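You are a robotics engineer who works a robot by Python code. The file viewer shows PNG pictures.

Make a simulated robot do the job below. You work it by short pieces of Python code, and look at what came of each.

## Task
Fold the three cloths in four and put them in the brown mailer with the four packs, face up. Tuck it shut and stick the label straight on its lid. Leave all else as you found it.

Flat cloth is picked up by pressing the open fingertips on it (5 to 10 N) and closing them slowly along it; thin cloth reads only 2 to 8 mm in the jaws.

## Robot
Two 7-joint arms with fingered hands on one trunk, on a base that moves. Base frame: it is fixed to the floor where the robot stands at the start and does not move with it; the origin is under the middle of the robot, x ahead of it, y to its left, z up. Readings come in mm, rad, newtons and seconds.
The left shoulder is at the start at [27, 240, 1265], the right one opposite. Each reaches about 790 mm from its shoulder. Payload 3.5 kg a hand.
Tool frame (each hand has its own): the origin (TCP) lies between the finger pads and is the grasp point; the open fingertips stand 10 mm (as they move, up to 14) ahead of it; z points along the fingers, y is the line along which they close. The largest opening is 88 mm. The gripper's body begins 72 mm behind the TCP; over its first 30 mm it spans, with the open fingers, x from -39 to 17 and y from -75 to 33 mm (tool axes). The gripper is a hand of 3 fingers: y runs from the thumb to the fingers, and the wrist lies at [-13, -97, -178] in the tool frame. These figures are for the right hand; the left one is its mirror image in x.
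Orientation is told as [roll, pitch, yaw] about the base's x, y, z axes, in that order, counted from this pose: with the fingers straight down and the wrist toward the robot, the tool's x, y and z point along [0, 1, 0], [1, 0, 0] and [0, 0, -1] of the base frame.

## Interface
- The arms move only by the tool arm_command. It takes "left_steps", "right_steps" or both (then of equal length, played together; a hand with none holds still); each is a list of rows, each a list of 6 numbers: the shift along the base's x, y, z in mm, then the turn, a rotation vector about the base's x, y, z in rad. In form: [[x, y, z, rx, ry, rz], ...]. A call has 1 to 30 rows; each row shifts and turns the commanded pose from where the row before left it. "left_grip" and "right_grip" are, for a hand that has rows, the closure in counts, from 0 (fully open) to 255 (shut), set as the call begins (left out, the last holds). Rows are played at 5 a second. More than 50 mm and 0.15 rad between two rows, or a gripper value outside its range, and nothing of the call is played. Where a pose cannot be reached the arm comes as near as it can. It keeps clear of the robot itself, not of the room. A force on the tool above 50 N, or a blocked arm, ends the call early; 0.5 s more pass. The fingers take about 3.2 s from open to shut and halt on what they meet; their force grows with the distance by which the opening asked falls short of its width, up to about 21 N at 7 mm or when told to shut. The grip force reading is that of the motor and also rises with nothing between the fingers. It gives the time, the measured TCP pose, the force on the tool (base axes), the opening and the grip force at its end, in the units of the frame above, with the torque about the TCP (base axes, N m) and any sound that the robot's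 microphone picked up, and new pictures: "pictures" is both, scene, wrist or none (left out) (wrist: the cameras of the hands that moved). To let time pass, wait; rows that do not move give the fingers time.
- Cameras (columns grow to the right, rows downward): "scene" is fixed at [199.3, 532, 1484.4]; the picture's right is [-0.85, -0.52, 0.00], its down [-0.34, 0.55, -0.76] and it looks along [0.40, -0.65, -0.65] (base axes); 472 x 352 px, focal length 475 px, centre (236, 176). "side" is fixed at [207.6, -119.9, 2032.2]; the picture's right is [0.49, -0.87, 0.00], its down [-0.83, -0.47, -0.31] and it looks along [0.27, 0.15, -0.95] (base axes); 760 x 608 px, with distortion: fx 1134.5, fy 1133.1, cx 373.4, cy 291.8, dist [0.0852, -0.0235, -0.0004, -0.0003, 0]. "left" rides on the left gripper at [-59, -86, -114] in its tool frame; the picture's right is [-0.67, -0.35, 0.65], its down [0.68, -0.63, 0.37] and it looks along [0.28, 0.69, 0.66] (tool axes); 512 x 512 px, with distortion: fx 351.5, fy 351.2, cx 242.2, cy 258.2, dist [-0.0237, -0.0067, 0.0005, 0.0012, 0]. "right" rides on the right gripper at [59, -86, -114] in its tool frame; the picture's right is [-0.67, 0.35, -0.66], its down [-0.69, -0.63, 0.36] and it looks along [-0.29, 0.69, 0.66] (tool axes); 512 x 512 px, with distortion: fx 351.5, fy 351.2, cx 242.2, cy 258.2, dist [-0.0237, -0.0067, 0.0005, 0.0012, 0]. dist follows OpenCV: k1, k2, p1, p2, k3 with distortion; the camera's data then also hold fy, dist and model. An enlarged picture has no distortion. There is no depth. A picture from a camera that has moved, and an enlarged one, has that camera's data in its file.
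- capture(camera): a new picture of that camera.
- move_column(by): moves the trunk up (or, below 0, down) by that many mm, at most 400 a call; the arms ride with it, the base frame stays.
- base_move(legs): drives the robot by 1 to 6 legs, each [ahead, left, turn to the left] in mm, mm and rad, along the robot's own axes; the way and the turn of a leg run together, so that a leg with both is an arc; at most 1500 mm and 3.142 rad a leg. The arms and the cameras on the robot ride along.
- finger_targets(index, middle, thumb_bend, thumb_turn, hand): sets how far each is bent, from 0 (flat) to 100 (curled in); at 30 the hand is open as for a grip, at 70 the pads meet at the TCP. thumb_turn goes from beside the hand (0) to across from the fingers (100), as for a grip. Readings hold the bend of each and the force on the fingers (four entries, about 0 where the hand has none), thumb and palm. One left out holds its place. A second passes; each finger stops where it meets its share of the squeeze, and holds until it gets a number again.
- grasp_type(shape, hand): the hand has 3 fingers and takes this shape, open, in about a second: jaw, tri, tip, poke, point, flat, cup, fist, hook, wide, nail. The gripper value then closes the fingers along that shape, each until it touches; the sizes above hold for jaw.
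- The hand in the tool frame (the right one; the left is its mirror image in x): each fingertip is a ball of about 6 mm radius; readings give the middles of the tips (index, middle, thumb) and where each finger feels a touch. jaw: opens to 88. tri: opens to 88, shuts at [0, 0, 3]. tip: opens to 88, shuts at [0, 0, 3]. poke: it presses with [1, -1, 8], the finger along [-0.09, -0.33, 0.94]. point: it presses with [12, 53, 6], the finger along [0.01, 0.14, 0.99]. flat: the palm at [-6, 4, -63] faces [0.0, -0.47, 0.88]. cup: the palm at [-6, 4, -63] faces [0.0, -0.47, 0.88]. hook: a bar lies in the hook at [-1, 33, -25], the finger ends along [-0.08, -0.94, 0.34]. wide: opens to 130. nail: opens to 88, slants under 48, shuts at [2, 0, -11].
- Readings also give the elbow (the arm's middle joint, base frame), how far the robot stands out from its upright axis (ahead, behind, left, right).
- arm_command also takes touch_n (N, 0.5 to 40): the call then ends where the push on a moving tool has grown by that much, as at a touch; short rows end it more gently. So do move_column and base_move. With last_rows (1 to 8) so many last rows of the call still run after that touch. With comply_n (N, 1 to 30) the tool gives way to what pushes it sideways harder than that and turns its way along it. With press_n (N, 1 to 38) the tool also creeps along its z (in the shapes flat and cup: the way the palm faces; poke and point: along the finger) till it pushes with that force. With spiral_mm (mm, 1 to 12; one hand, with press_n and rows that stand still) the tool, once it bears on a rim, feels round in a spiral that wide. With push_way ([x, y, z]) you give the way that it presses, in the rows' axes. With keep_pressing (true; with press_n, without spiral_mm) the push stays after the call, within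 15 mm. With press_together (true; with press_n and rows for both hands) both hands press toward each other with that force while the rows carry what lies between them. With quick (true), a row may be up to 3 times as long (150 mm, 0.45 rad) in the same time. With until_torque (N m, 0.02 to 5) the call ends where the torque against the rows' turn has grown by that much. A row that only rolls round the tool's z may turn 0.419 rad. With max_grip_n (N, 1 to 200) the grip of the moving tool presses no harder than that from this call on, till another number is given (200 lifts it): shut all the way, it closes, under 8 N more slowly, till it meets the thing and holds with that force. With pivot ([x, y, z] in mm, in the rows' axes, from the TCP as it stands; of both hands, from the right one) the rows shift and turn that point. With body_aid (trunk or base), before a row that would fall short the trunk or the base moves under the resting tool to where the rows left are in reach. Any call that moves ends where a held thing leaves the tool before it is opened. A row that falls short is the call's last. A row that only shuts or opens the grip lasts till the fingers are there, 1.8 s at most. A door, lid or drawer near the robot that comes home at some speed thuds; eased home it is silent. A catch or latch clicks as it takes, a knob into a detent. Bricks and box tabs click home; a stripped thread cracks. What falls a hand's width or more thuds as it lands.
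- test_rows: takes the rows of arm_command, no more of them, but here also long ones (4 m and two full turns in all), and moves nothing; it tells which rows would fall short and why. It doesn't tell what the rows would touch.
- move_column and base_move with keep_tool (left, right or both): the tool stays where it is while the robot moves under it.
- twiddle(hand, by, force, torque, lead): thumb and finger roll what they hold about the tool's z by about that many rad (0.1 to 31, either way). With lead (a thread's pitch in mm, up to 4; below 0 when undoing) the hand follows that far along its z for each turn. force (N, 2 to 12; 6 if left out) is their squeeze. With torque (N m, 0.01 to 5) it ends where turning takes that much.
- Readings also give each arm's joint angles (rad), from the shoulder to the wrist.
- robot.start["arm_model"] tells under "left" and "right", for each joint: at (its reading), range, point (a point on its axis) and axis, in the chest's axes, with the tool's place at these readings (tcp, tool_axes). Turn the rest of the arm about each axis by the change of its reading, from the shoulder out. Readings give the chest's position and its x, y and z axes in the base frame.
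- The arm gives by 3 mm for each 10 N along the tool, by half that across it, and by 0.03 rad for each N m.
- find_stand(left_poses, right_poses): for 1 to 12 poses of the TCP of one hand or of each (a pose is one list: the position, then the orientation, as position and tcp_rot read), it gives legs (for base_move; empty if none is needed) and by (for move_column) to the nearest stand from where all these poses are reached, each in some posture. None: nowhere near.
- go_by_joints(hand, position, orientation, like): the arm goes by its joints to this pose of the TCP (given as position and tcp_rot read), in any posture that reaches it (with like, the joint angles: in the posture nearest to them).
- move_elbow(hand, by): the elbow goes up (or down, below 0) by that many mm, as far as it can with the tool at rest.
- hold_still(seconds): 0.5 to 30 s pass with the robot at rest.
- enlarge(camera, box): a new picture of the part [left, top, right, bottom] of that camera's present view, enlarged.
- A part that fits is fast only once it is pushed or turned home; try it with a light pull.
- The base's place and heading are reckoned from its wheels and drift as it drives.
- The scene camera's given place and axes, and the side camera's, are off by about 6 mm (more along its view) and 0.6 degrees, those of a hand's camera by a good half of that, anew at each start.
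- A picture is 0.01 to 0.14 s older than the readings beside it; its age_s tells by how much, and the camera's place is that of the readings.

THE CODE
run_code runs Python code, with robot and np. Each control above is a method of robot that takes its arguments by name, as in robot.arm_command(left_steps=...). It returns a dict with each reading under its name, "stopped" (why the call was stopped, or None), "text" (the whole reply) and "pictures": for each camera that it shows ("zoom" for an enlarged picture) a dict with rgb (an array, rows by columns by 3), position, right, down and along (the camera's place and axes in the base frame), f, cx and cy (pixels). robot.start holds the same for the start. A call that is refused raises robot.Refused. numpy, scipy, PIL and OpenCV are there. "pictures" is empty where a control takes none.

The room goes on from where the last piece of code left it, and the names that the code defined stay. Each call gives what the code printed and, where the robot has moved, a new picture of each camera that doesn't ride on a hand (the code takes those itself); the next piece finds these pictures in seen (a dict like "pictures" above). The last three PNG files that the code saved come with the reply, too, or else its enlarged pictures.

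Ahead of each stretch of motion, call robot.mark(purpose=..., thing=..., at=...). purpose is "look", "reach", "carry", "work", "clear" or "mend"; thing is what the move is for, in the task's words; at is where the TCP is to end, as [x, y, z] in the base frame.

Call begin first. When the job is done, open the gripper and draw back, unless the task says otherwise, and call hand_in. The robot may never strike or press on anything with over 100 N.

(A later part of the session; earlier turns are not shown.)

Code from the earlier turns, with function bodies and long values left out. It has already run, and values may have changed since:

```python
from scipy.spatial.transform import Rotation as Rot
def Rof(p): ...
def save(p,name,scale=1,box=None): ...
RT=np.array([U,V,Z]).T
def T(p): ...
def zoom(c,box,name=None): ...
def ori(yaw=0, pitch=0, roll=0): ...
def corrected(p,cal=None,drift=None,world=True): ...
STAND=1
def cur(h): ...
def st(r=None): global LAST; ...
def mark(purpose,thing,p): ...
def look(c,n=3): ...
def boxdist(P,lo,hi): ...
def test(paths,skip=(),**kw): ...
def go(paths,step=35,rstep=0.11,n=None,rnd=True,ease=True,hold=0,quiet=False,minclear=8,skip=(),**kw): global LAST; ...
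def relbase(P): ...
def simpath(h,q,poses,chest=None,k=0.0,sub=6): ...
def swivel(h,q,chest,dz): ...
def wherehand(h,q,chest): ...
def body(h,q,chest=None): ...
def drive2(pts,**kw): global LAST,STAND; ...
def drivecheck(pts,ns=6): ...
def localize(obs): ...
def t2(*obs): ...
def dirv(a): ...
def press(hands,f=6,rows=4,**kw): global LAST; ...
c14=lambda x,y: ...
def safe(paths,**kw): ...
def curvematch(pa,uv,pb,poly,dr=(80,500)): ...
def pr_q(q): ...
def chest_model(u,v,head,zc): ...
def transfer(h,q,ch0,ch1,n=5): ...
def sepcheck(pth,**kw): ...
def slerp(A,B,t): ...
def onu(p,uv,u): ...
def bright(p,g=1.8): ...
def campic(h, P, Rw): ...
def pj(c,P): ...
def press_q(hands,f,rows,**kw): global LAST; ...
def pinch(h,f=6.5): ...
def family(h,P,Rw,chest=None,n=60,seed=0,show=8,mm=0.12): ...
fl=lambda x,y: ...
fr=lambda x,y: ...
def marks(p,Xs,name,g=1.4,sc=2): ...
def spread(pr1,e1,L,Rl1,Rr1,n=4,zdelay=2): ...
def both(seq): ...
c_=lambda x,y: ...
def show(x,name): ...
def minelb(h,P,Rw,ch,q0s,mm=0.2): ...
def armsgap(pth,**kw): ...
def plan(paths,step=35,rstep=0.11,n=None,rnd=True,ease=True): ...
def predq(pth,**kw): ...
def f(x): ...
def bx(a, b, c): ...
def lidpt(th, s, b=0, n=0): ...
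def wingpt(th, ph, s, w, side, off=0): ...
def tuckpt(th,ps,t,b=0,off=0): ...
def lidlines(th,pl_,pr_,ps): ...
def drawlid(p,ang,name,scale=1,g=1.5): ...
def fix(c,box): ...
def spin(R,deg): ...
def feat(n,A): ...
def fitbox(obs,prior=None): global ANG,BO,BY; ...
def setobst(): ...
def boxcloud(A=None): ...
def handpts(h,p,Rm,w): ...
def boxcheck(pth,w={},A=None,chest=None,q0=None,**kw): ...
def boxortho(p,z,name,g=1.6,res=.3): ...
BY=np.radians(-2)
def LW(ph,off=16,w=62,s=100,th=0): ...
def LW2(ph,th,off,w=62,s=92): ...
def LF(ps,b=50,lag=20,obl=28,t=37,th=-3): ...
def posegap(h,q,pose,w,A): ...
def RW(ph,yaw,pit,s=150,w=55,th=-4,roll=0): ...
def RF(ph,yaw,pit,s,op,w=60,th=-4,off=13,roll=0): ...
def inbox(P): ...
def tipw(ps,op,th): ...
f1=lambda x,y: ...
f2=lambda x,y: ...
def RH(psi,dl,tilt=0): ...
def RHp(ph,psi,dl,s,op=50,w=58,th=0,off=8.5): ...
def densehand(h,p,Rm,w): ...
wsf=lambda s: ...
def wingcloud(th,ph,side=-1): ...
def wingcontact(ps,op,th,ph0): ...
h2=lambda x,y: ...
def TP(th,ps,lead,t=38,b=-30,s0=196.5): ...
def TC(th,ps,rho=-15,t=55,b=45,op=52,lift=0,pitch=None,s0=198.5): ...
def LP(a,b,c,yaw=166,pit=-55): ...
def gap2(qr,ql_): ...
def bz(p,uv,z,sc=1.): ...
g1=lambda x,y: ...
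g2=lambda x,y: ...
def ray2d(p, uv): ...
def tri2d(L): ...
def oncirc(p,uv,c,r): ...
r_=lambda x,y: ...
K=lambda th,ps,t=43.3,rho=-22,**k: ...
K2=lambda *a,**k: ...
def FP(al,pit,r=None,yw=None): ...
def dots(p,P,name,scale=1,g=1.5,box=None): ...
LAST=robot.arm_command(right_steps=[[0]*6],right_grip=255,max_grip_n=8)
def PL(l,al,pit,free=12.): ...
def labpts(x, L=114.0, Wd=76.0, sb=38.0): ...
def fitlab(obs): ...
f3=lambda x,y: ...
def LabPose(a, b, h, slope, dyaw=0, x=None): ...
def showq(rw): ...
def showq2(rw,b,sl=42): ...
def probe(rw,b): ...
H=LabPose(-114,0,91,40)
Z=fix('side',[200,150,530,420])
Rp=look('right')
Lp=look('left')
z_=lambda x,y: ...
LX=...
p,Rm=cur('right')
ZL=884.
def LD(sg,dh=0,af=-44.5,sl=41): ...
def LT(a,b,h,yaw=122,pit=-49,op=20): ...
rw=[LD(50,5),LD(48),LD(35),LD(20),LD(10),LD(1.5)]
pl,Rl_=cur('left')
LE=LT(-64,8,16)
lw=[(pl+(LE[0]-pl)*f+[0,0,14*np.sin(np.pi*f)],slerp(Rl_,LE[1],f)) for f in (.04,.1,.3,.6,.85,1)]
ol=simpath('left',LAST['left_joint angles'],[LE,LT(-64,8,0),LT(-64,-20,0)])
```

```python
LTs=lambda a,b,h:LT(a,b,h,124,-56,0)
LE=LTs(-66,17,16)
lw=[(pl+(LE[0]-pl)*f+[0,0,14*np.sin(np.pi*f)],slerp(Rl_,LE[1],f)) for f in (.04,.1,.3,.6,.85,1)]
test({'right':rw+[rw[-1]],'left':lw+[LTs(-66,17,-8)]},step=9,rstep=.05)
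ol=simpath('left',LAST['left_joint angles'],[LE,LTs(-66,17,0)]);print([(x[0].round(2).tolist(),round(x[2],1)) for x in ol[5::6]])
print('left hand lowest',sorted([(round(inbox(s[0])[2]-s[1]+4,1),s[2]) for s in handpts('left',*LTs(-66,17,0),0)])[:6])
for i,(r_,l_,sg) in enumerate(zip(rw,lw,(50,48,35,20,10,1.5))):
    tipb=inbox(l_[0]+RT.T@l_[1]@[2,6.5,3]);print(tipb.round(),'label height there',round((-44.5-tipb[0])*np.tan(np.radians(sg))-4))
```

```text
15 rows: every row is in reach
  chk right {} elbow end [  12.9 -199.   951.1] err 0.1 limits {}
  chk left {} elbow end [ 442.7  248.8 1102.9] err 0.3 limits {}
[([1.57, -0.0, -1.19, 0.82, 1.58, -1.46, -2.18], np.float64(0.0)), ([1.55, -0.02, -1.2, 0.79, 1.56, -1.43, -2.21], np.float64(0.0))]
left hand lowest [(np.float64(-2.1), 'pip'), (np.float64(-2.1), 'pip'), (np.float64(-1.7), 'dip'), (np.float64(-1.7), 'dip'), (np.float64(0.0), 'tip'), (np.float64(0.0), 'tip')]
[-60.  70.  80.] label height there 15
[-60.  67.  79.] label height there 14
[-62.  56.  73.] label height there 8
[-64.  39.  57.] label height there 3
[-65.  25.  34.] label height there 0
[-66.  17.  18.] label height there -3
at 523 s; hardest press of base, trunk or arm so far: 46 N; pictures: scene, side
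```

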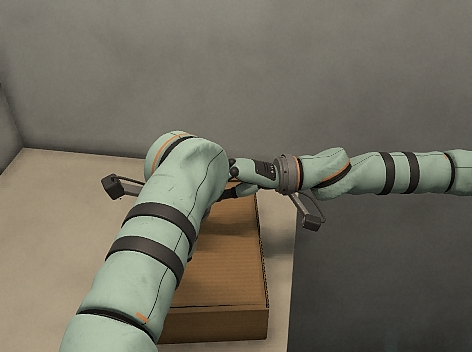

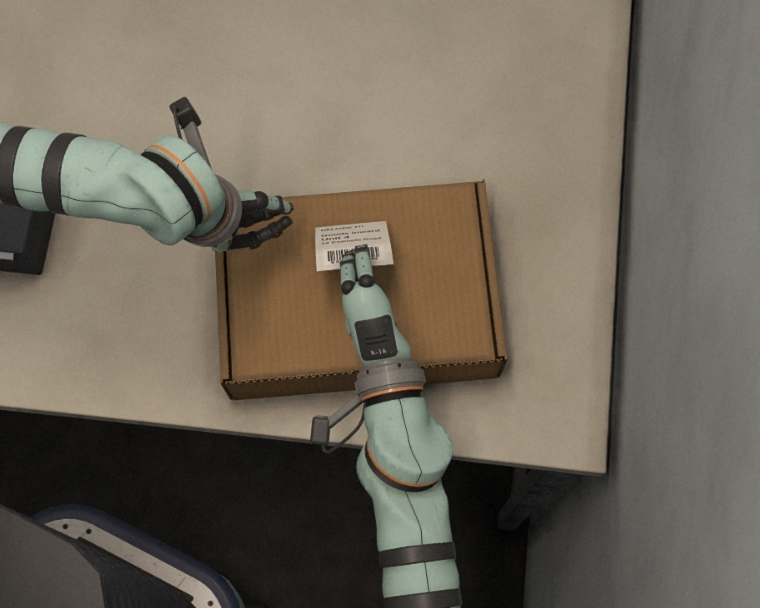

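```python
LTs=lambda a,b,h:LT(a,b,h,124,-53,0)
LE=LTs(-60,9,20)
lw=[(pl+(LE[0]-pl)*f+[0,0,14*np.sin(np.pi*f)],slerp(Rl_,LE[1],f)) for f in (.04,.1,.3,.6,.85,1)]
test({'right':rw+[rw[-1]],'left':lw+[LTs(-60,9,-6)]},step=9,rstep=.05)
mark('carry','label',rw[-1][0])
go({'right':rw,'left':lw},step=8,rstep=.05)
Z=fix('side',[200,150,530,420]);save(bright(Z,1.5),'a.png',1.4)
Rp=look('right');save(bright(Rp,1.6),'c.png',.67);Lp=look('left');save(bright(Lp,1.4),'b.png',.67)
```

```text
16 rows: every row is in reach
  chk right {} elbow end [  13.  -199.1  951.2] err 0.1 limits {}
  chk left {} elbow end [ 415.8  221.7 1114.5] err 0.3 limits {}
t 526.6 stopped None base [ 81.9 267.1 -21. ] chest [  93.5  260.1 1160.5] bow 7.4 out [610.0, 250.0, 310.0, 540.0] trunk [-237.0, 218.0]
  left [ 572.  -107.9  917.5] ypr [123.8 -53.1  -0.3] F [1.1 0.6 1.1] w 1.3 gf 3.0 ff [0.1, 0.1, 0.0, 0.1, 0.0, 0.0] elb [ 427.9  230.5 1133. ] q [1.66, -0.09, -1.25, 0.6, 1.74, -1.45, -2.3]
  right [ 490.7 -132.6  904.6] ypr [21.4 57.  -8.2] F [2.6 0.9 2.5] w 0.0 gf 8.3 ff [4.6, 3.2, 0.0, 0.0, 7.9, 0.0] elb [  10.3 -197.8  953. ] q [0.18, 0.86, -0.34, 1.82, -0.24, 0.23, 0.86]
  >> left joints allow a turn about the tool's z of: [2.793, -2.793] | right joints allow a turn about the tool's z of: [1.745, -3.84] | hardest press of base, trunk or arm so far: 46 N | stops so far: 2
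at 527 s; hardest press of base, trunk or arm so far: 46 N; pictures: scene, side, a.png, c.png, b.png
```

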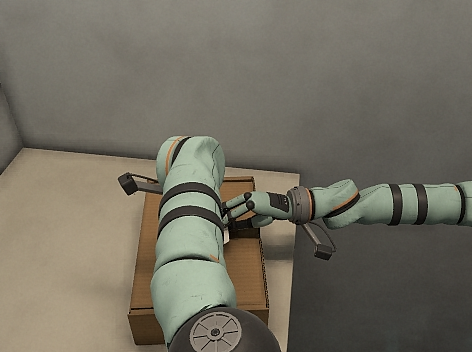

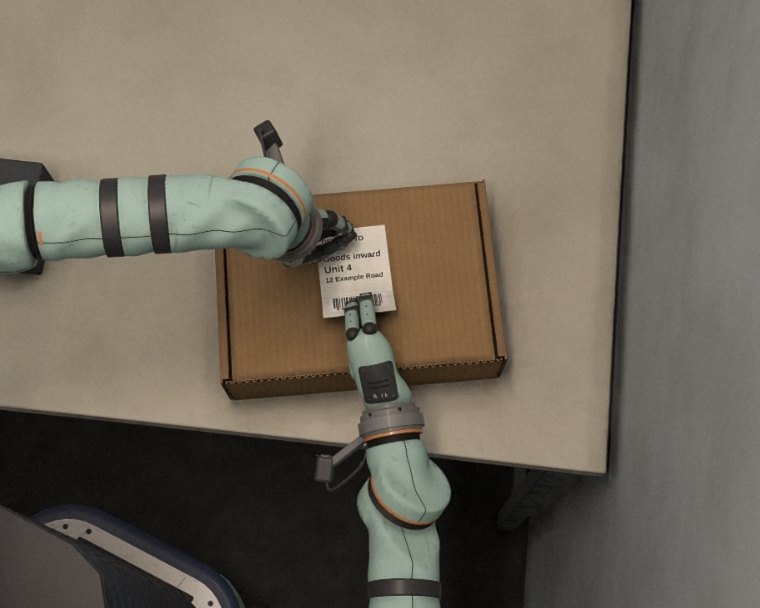

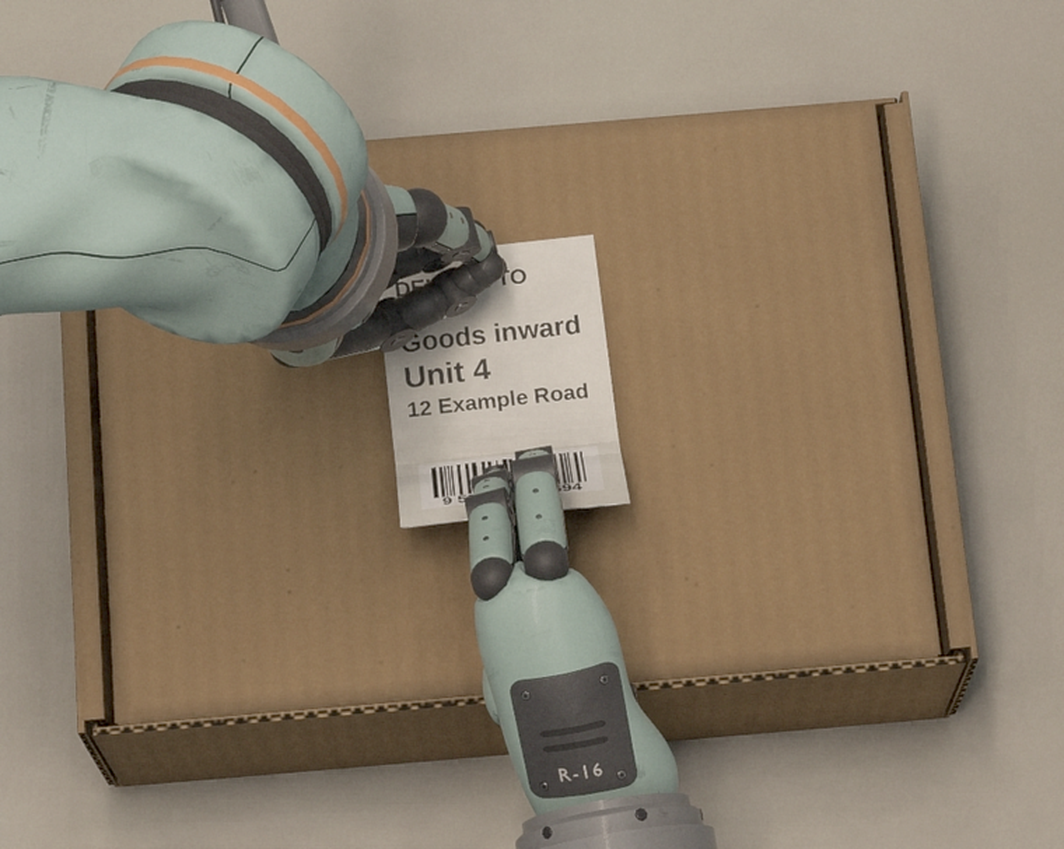

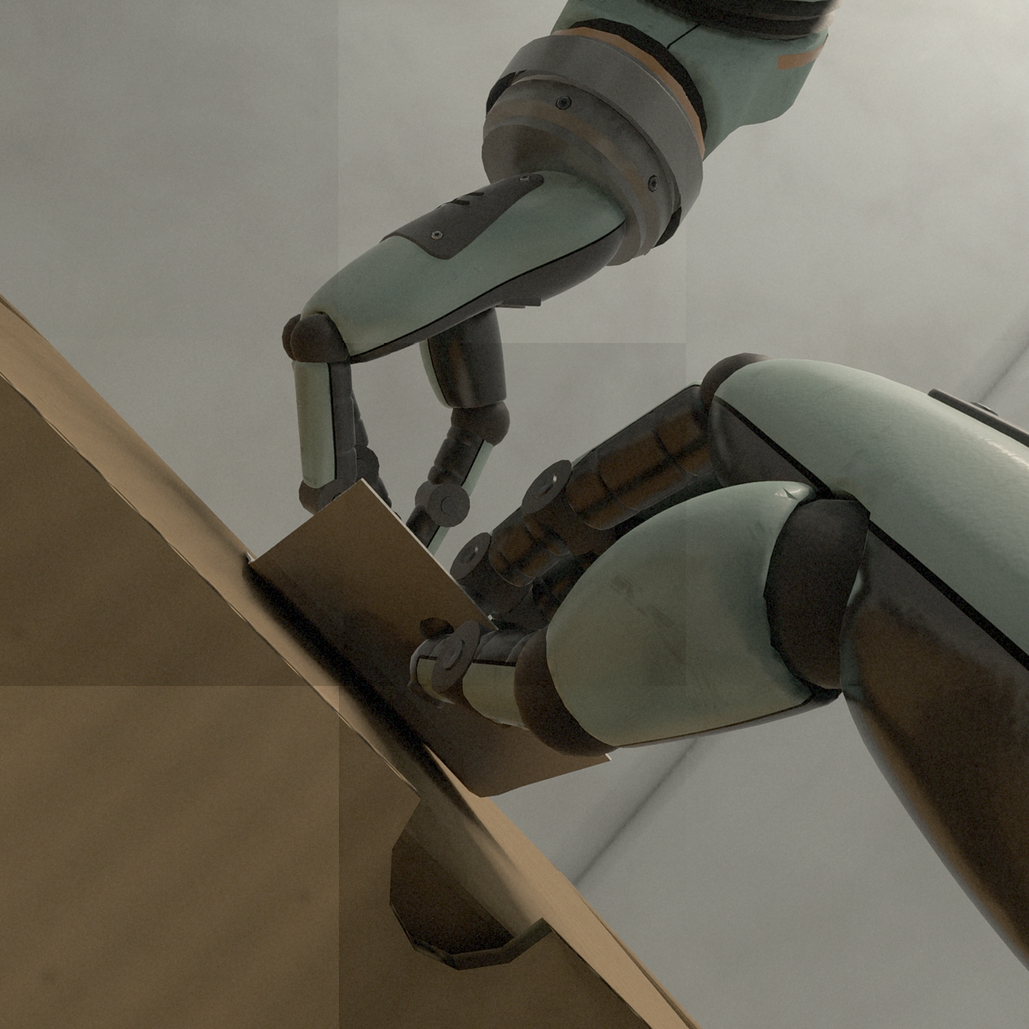

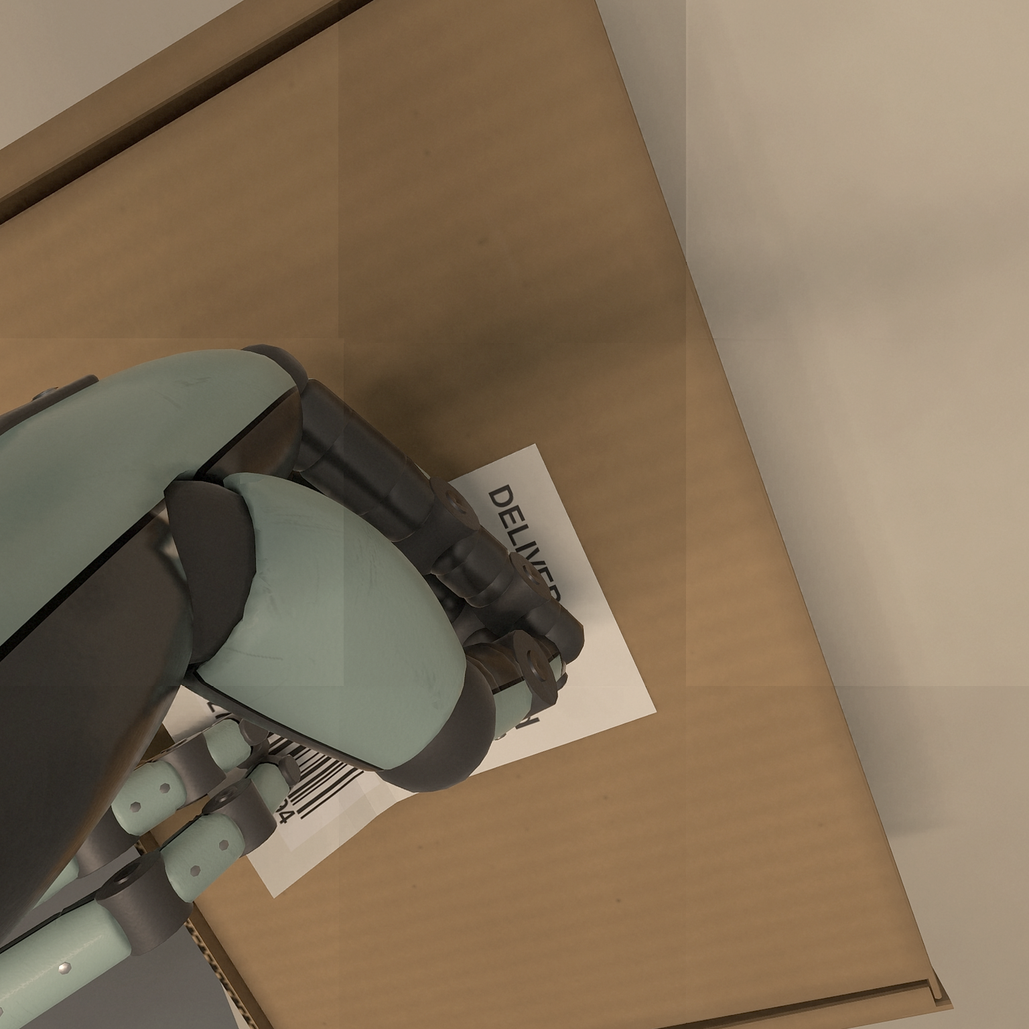

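```python
def ang(p,u1,u2,sc,z=884):
    A_=bz2(p,u1,z,sc);B_=bz2(p,u2,z,sc);d=B_-A_;return round((np.degrees(np.arctan2(d[1],d[0]))+45)%90-45,2),A_[:2].round(1).tolist(),B_[:2].round(1).tolist()
def bz2(p,uv,z,sc=1.):
    q=corrected(p);u=(np.array(uv)/sc-.5);d=Rof(q).T@[(u[0]-q['cx'])/q['f'],(u[1]-q['cy'])/q['f'],1];X=q['position']+d*(z-q['position'][2])/d[2];return inbox(T(X))
print('side: label far',ang(Z,(497,245),(593.5,235),1.4),'label right',ang(Z,(593.5,235),(611,380),1.4),'lid back',ang(Z,(372,141),(878,101),1.4),'lid right',ang(Z,(878,105),(940,653),1.4))
print('left: label far',ang(Lp,(535,444),(656,712),.67),'label right',ang(Lp,(656,712),(472,775),.67),'lid back',ang(Lp,(597,2),(930,960),.67),'lid left',ang(Lp,(2,222),(370,2),.67))
```

```text
side: label far (np.float64(1.52), [-40.6, -1.7], [-39.7, -35.4]) label right (np.float64(1.62), [-39.7, -35.4], [-93.3, -36.9]) lid back (np.float64(0.06), [2.1, 38.9], [2.2, -139.0]) lid right (np.float64(-0.28), [0.7, -138.8], [-198.6, -137.9])
left: label far (np.float64(1.42), [-46.1, 44.2], [-44.2, -33.0]) label right (np.float64(1.89), [-44.2, -33.0], [-98.1, -34.8]) lid back (np.float64(-0.19), [0.0, 122.3], [-0.8, -130.8]) lid left (np.float64(0.28), [-143.0, 142.5], [-42.0, 143.0])
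at 527 s; hardest press of base, trunk or arm so far: 46 N; pictures: none, as the robot has not moved
```

```python
p,Rm=cur('right');Rn=Rot.from_euler('z',-1.5,degrees=True).as_matrix()@Rm
mark('work','label',LTs(-60,9,3)[0])
go({'right':[(p+[0,0,-.5],Rn),(p+[0,0,-1],Rn)],'left':[LTs(-60,9,14),LTs(-60,9,7)]},n=3,quiet=True)
Z=fix('side',[290,200,430,340]);save(bright(Z,1.3),'b.png',1.4)
LAST=robot.arm_command(left_steps=[[0]*6]*6,press_n=6,push_way=[0,0,-1],keep_pressing=True);st()
p,Rm=cur('left');print([inbox(p+RT.T@Rm@np.array(f)).round(1) for f in LAST['left_fingertips']],[None if t is None else inbox(p+RT.T@Rm@np.array(t)).round(1) for t in LAST.get('left_touch',[])])
Z=fix('side',[200,150,530,420]);save(bright(Z,1.5),'a.png',1.4);Lp=look('left');save(bright(Lp,1.4),'c.png',.67)
```

```text
t 529.4 stopped None base [ 81.9 267.1 -21. ] chest [  93.5  260.1 1160.1] bow 7.4 out [610.0, 250.0, 320.0, 530.0] trunk [-237.0, 218.0]
  left [ 571.2 -108.3  900.8] ypr [123.8 -53.1  -0.3] F [1.  0.2 1.4] w 0.0 gf 2.6 ff [0.0, 0.1, 0.0, 0.1, 0.0, 0.0] elb [ 423.2  227.  1130. ] q [1.67, -0.1, -1.35, 0.56, 1.81, -1.38, -2.34]
  right [ 490.7 -132.5  903.5] ypr [19.7 57.  -7.9] F [2.9 1.  1.2] w 0.0 gf 8.0 ff [4.4, 3.5, 0.0, 0.0, 7.9, 0.1] elb [   9.1 -193.   948. ] q [0.17, 0.84, -0.33, 1.84, -0.23, 0.2, 0.86]
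  >> left joints allow a turn about the tool's z of: [0.524, -4.538] | hardest press of base, trunk or arm so far: 46 N | stops so far: 2
[array([-50.9,   8. ,  13. ]), array([-66.1,   2.9,  10.9]), array([-57.1,   4.4,  18.8])] []
at 529 s; hardest press of base, trunk or arm so far: 46 N; pictures: scene, side, b.png, a.png, c.png
```

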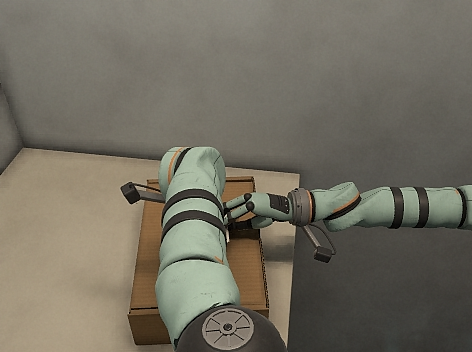

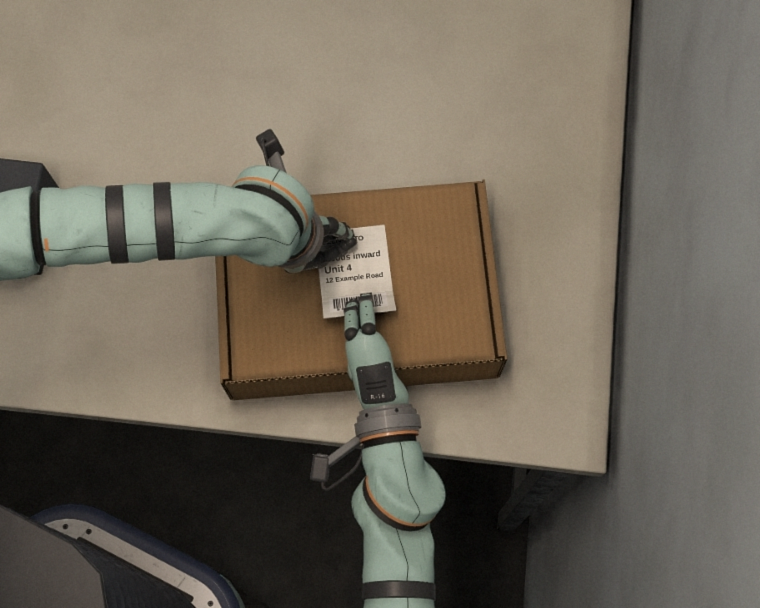

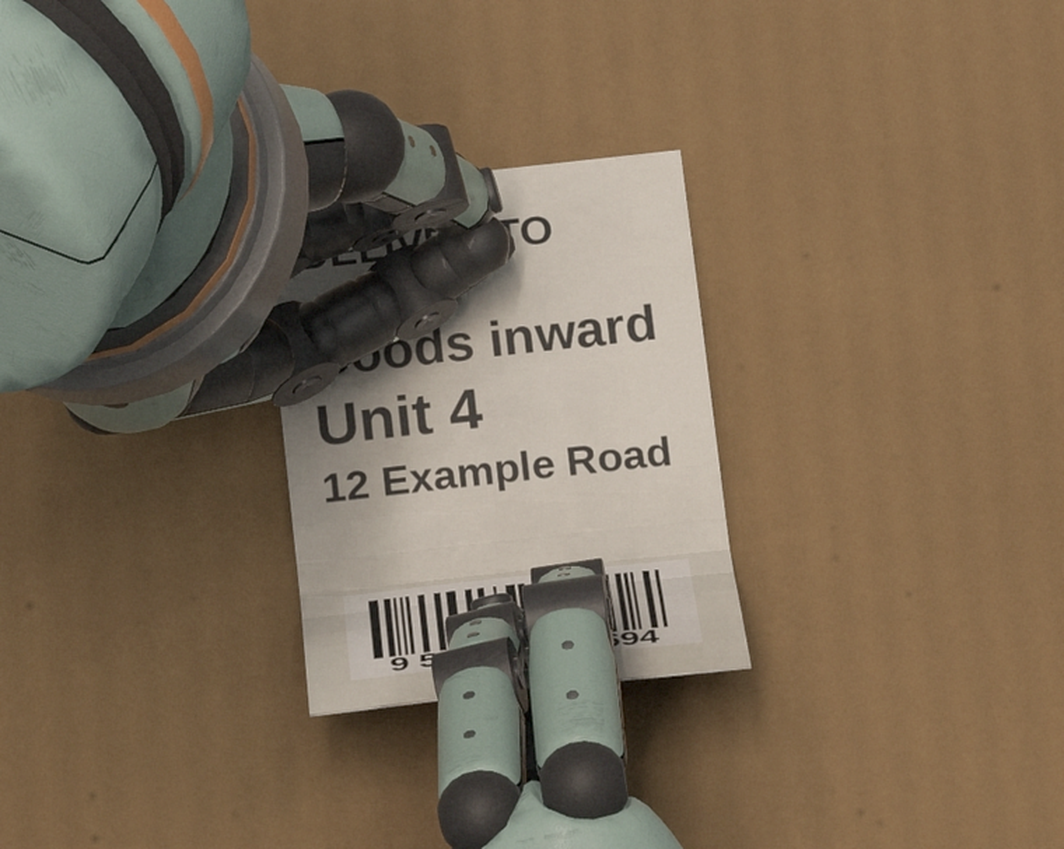

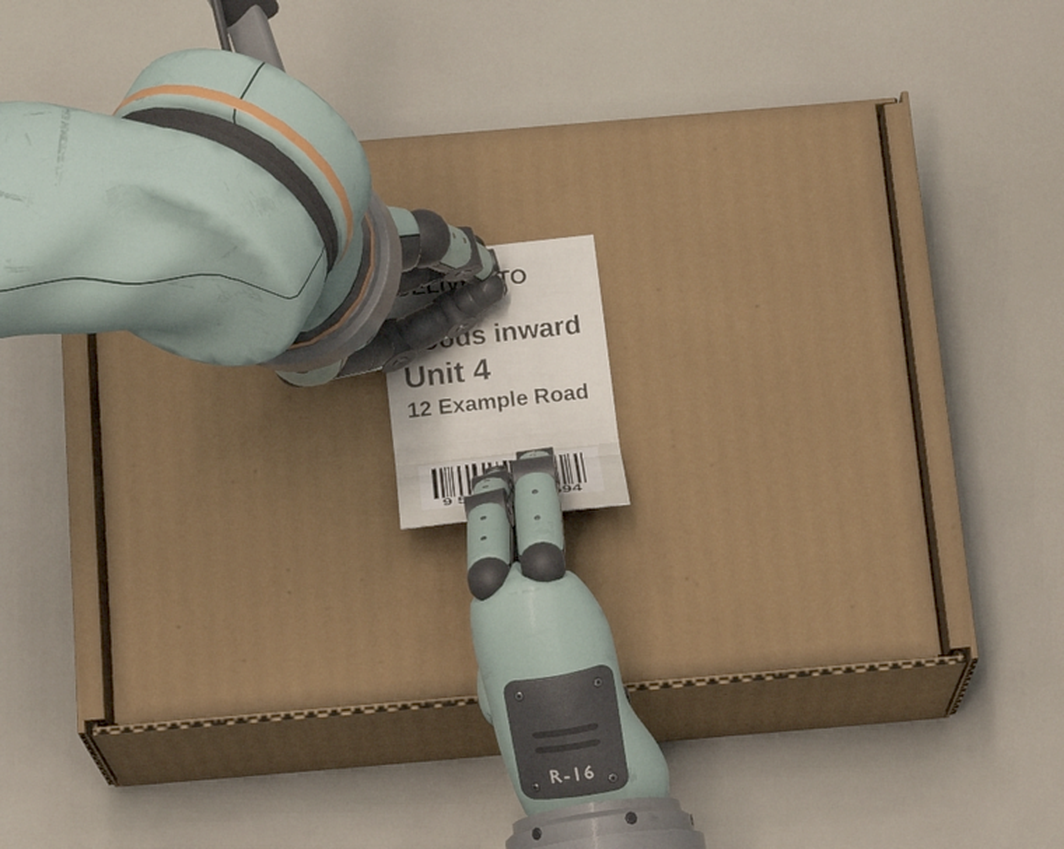

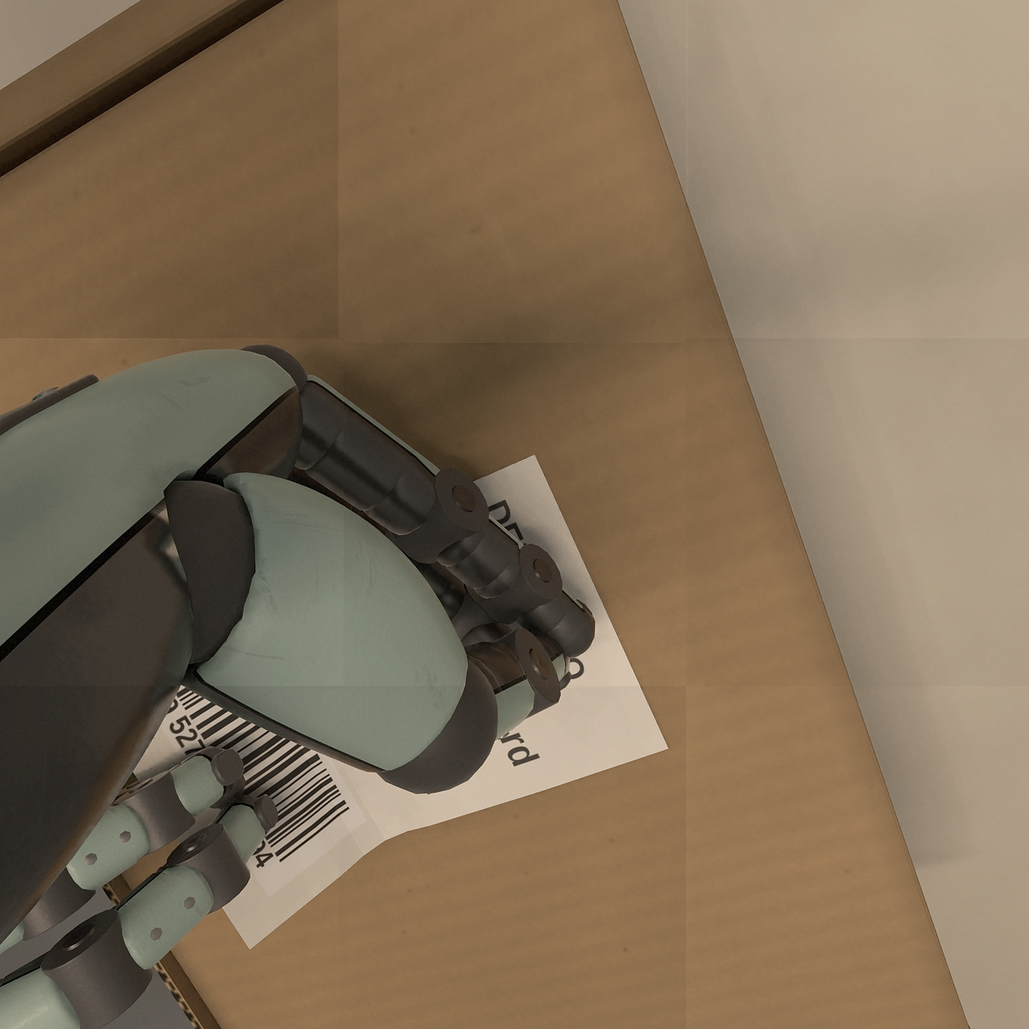

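```python
LAST=robot.arm_command(left_steps=[[0,0,-1.2,0,0,0]]*3+[[0]*6]*3,press_n=6,push_way=[0,0,-1],keep_pressing=True);st()
p,Rm=cur('left');print([inbox(p+RT.T@Rm@np.array(f)).round(1) for f in LAST['left_fingertips']],[None if t is None else inbox(p+RT.T@Rm@np.array(t)).round(1) for t in LAST.get('left_touch',[])])
p,Rm=cur('right');ea=Rot.from_euler('z',BY).apply([1,0,0])
wp=[(p+ea*0+[0,0,3.5],Rm),(p-ea*4+[0,0,6],Rm),(p-ea*16+[0,0,6.5],Rm),(p-ea*30+[0,0,9],Rm)]
mark('clear','label',wp[-1][0])
go({'right':wp},n=7,right_grip=205)
Z=fix('side',[290,220,430,360]);save(bright(Z,1.3),'a.png',1.2)
Rp=look('right');save(bright(Rp,1.6),'c.png',.67);print(LAST.get('right_touch'))
```

```text
t 531.1 stopped None base [ 81.9 267.1 -21. ] chest [  93.4  259.8 1160.1] bow 7.4 out [610.0, 250.0, 320.0, 530.0] trunk [-237.0, 218.0]
  left [ 570.9 -108.1  896.6] ypr [123.9 -52.9  -0.2] F [ 0.1 -1.1  5. ] w 2.0 gf 3.3 ff [0.0, 4.0, 0.0, 0.0, 0.1, 0.0] elb [ 421.9  226.5 1128. ] q [1.66, -0.11, -1.35, 0.55, 1.8, -1.37, -2.35]
  right [ 491.  -132.7  902.8] ypr [19.6 56.9 -7.8] F [ 4.2  1.8 -0.9] w 0.0 gf 8.0 ff [4.0, 3.1, 0.0, 0.1, 7.9, 0.0] elb [   9.1 -193.   948. ] q [0.17, 0.83, -0.33, 1.83, -0.23, 0.2, 0.85]
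  >> left joints allow a turn about the tool's z of: [0.524, -4.363] | hardest press of base, trunk or arm so far: 46 N | stops so far: 2
[array([-52.6,   7.8,   8.4]), array([-66.9,   2.2,   9.4]), array([-58.9,   3.8,  15. ])] [None, array([-83.7,  35.6,  -3.2]), None]
t 533.0 stopped None base [ 81.9 267.1 -21. ] chest [  92.4  260.1 1160.2] bow 7.4 out [600.0, 250.0, 320.0, 550.0] trunk [-237.0, 218.0]
  left [ 570.8 -107.8  896.6] ypr [123.9 -53.   -0.3] F [1.2 1.  6.1] w 4.0 gf 2.7 ff [0.1, 5.4, 0.0, 0.0, 0.1, 0.0] elb [ 421.5  225.6 1128. ] q [1.66, -0.11, -1.35, 0.54, 1.8, -1.37, -2.35]
  right [ 460.4 -137.6  913. ] ypr [19.7 57.  -8. ] F [ 4.1 -0.7  0.9] w 19.8 gf 0.0 ff [0.1, 0.1, 0.1, 0.0, 0.6, 0.0] elb [ -21.2 -195.4  958. ] q [0.07, 0.88, -0.26, 1.92, -0.22, 0.2, 0.86]
  >> right joints allow a turn about the tool's z of: [1.745, -3.665] | hardest press of base, trunk or arm so far: 46 N | stops so far: 2
[None, None, [-0.2, -8.9, 0.1]]
at 533 s; hardest press of base, trunk or arm so far: 46 N; pictures: scene, side, a.png, c.png
```

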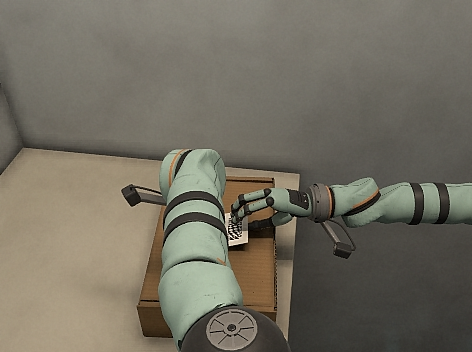

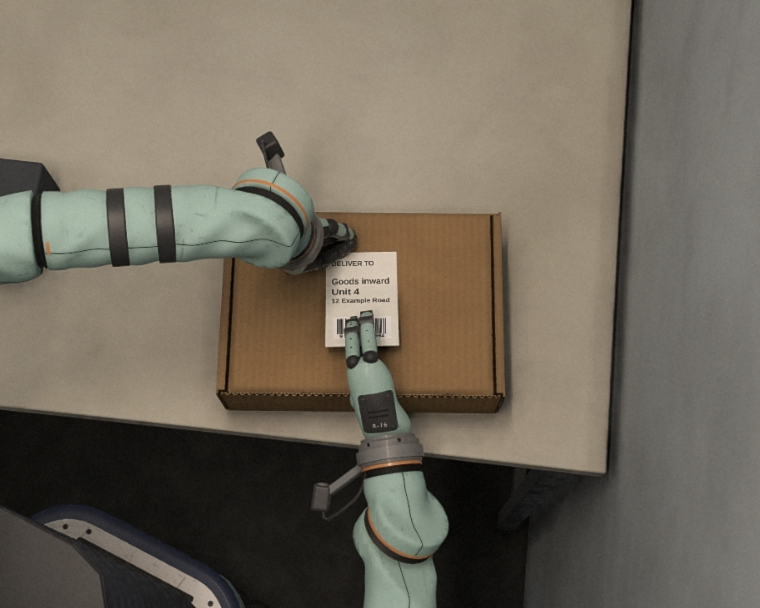

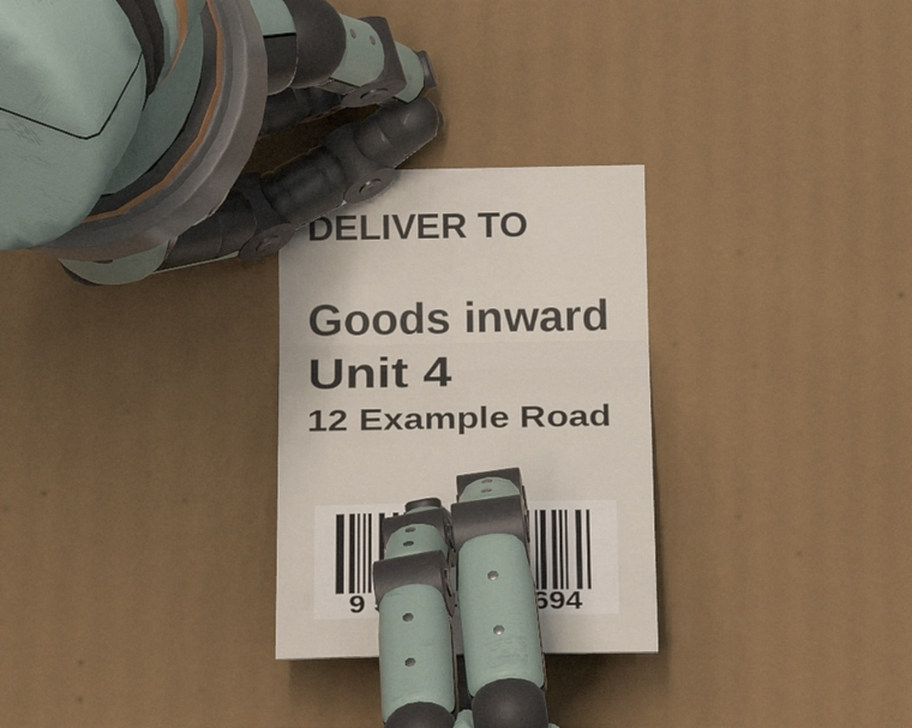

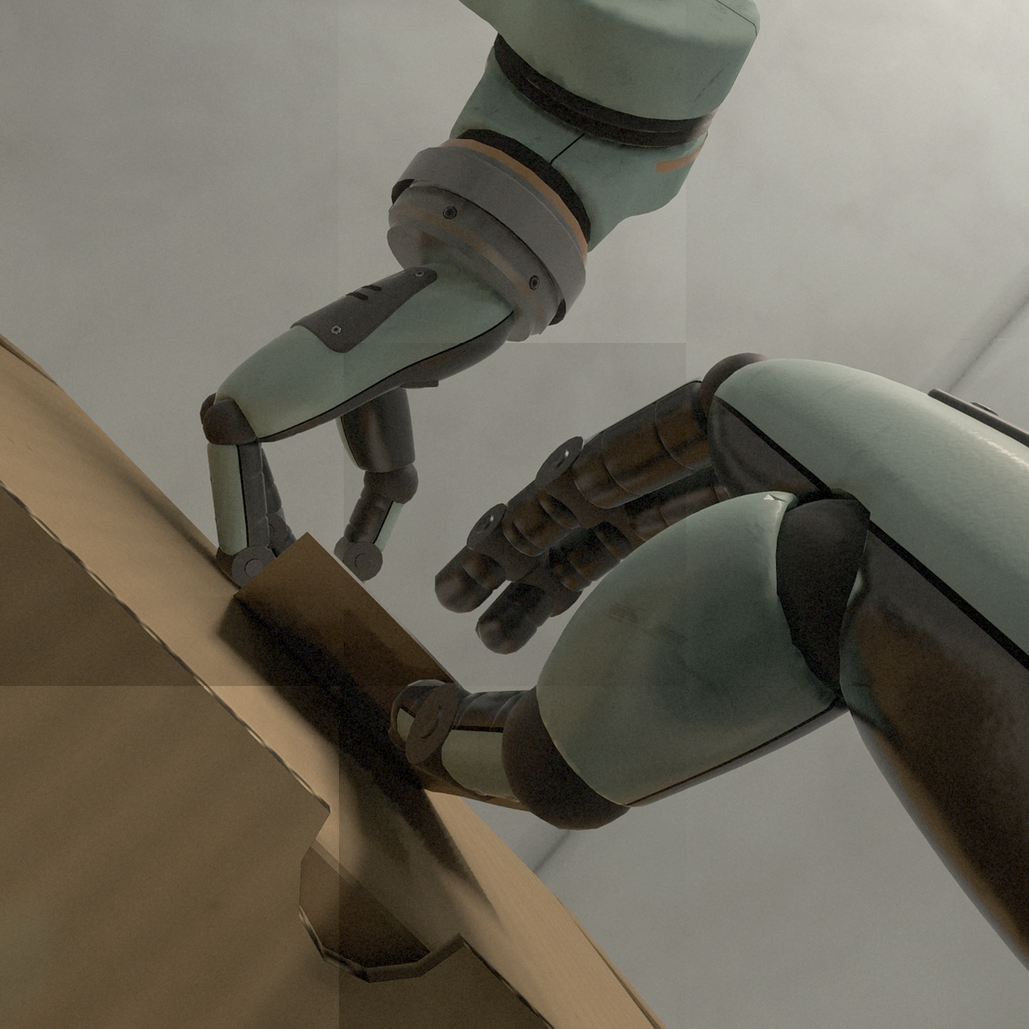

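```python
Z2=fix('side',[200,170,530,430]);save(bright(Z2,1.5),'a.png',1.4)
Zr=zoom('right',[90,250,290,450]);Zr['cam']='right';Zr['stand']=STAND;save(bright(Zr,2.4),'b.png',2)
Lp=look('left');save(bright(Lp,1.4),'c.png',.67);print(LAST['right_fingertips'],LAST['right_bend'],LAST['right_moment'])
```

```text
[[5.1, 14.9, 2.6], [-8.7, 15.5, 3.4], [-0.6, -15.2, 2.0]] [62.0, 62.0, 59.0, 100.0] [-0.2, 0.13, 0.1]
at 533 s; hardest press of base, trunk or arm so far: 46 N; pictures: a.png, b.png, c.png
```

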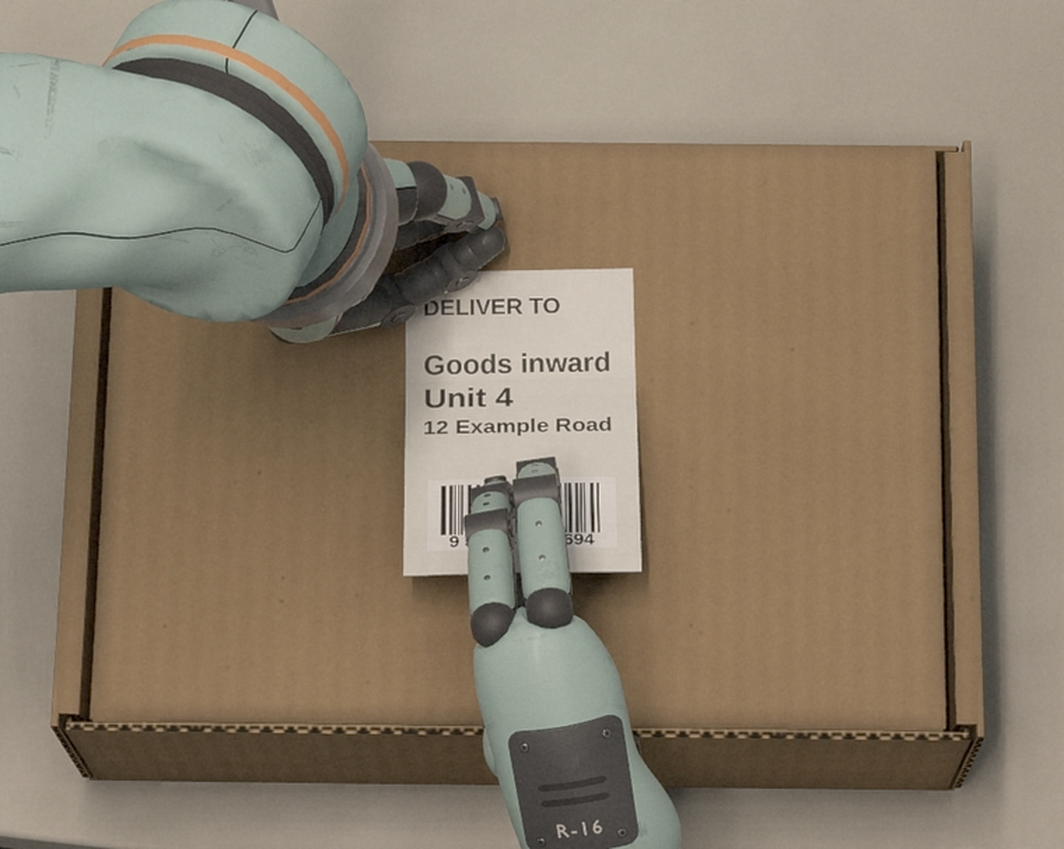

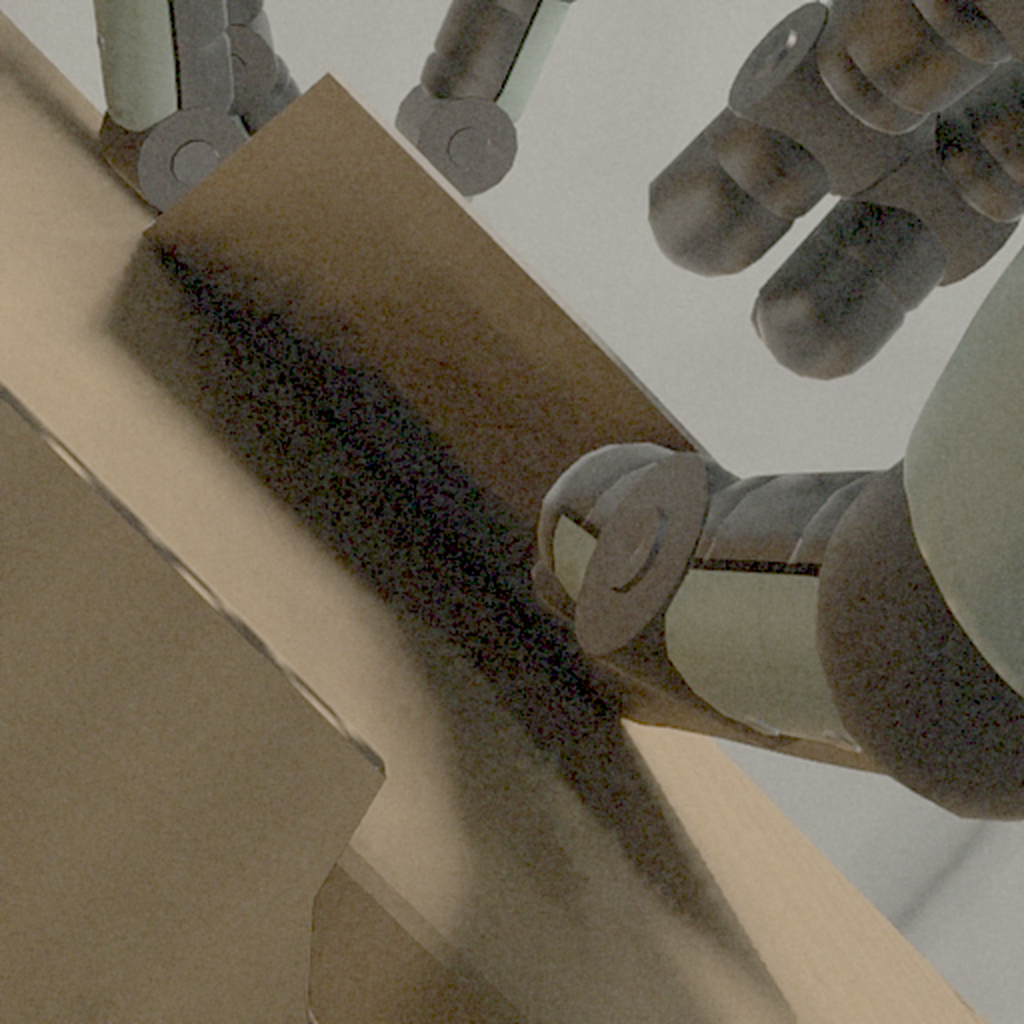

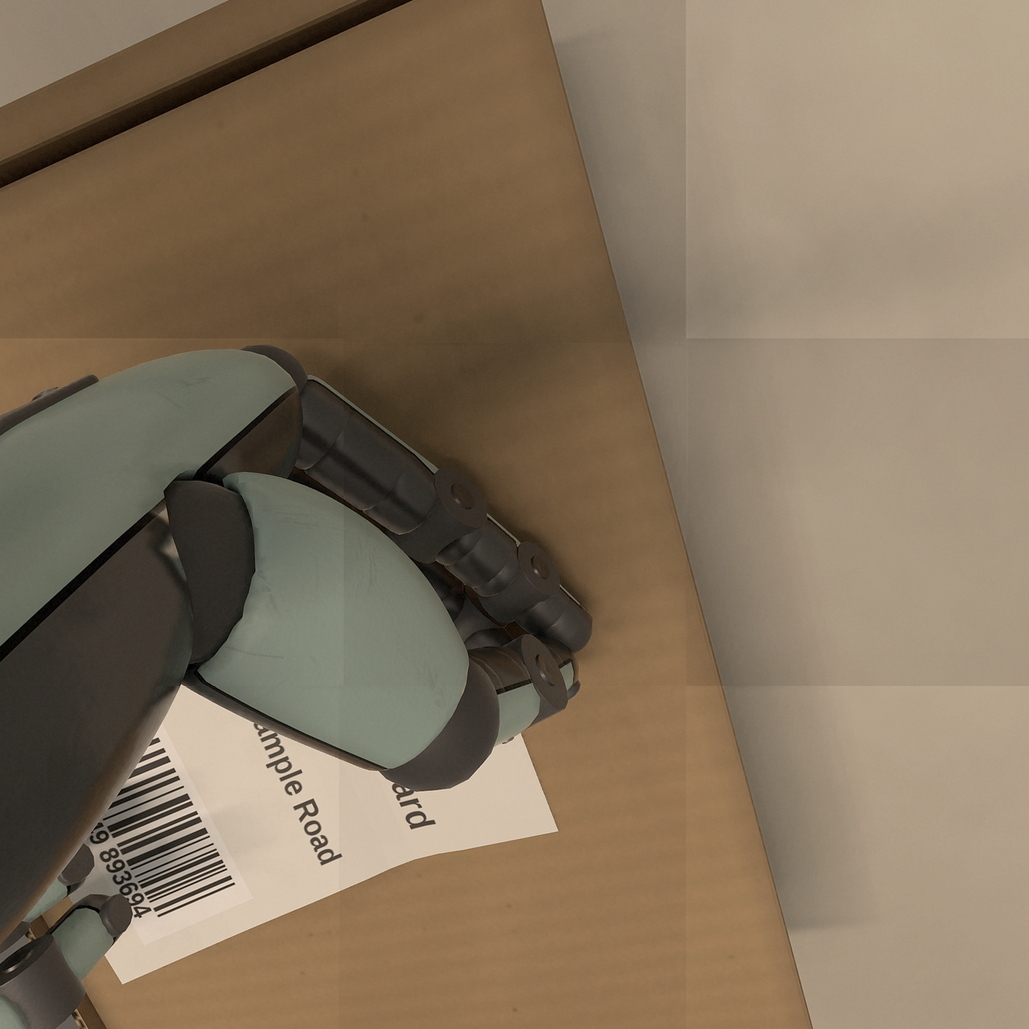

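```python
C=[bz2(Z2,uv,884,1.4) for uv in [(937,152),(946,731),(90,720),(110,290)]];print(np.round(C,1))
A_=np.array([c[:2] for c in C[:3]]);B_=np.array([[1.1,-138.9],[-198.6,-137.9],[-200.1,137.3]])
ca,cb=A_.mean(0),B_.mean(0);Hh=(B_-cb).T@(A_-ca);dth=np.arctan2(Hh[0,1]-Hh[1,0],Hh[0,0]+Hh[1,1]);R2=np.array([[np.cos(dth),-np.sin(dth)],[np.sin(dth),np.cos(dth)]]);t2_=ca-R2@cb
BO=bx(t2_[0],t2_[1],0);BY=BY+dth;yb=np.degrees(BY);print('box',BO.round(1),round(yb,2),'centre',bx(-100,0,0).round(),'front corners',bx(-203,149,0).round(),bx(-203,-149,0).round())
print('label far',ang(Z2,(490,270),(633,268),1.4),'lid back',ang(Z2,(400,141),(937,147),1.4))
def tri3(L):
    A_=np.zeros((3,3));b_=np.zeros(3)
    for p_,uv in L:
        q_=corrected(p_);d=Rof(q_).T@[(uv[0]-q_['cx'])/q_['f'],(uv[1]-q_['cy'])/q_['f'],1];d/=np.linalg.norm(d);M=np.eye(3)-np.outer(d,d);A_+=M;b_+=M@q_['position']
    return inbox(T(np.linalg.solve(A_,b_))).round(1)
print('near left',tri3([(Z2,z_(403,576)),(Zr,(329/2-.5,73/2-.5))]),'near right',tri3([(Z2,z_(642,572)),(Lp,f3(122,983))]),'hinge R',bz2(Lp,(418,857),884,.67).round(1),'far R',bz2(Lp,(558,832),884,.67).round(1))
p,Rm=cur('right');print('tips',[inbox(p+RT.T@Rm@np.array(f)).round(1) for f in LAST['right_fingertips']],'touch',inbox(p+RT.T@Rm@np.array(LAST['right_touch'][2])).round(1))
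p,Rm=cur('left');print('left',[inbox(p+RT.T@Rm@np.array(f)).round(1) for f in LAST['left_fingertips']],[None if t is None else inbox(p+RT.T@Rm@np.array(t)).round(1) for t in LAST.get('left_touch',[])])
```

```text
[[ -38.8 -151.4   -4. ]
 [-238.1 -131.7   -4. ]
 [-211.8  142.3   -4. ]
 [ -64.9  129.7   -4. ]]
box [ 606.3 -124.   888. ] 4.53 centre [ 507. -132.  888.] front corners [392.   8. 888.] [ 416. -289.  888.]
label far (np.float64(1.65), [-43.4, 11.9], [-42.1, -36.0]) lid back (np.float64(0.08), [2.8, 43.5], [3.0, -138.4])
near left [-156.8   35.8   20. ] near right [-155.9  -37.7   20.1] hinge R [-84.1 -34.4  -4. ] far R [-47.  -34.7  -4. ]
tips [array([-137.2,    5.4,   35.7]), array([-134.2,   -8.1,   36.8]), array([-152.7,   -4.6,   11.2])] touch [-151.1   -3.5   17.5]
left [array([-28.9,  20.7,   7.8]), array([-40.9,  12.3,  11.1]), array([-32.6,  13.5,  15. ])] [None, array([-60.6,  45.1,  -3.2]), None]
at 533 s; hardest press of base, trunk or arm so far: 46 N; pictures: none, as the robot has not moved
```

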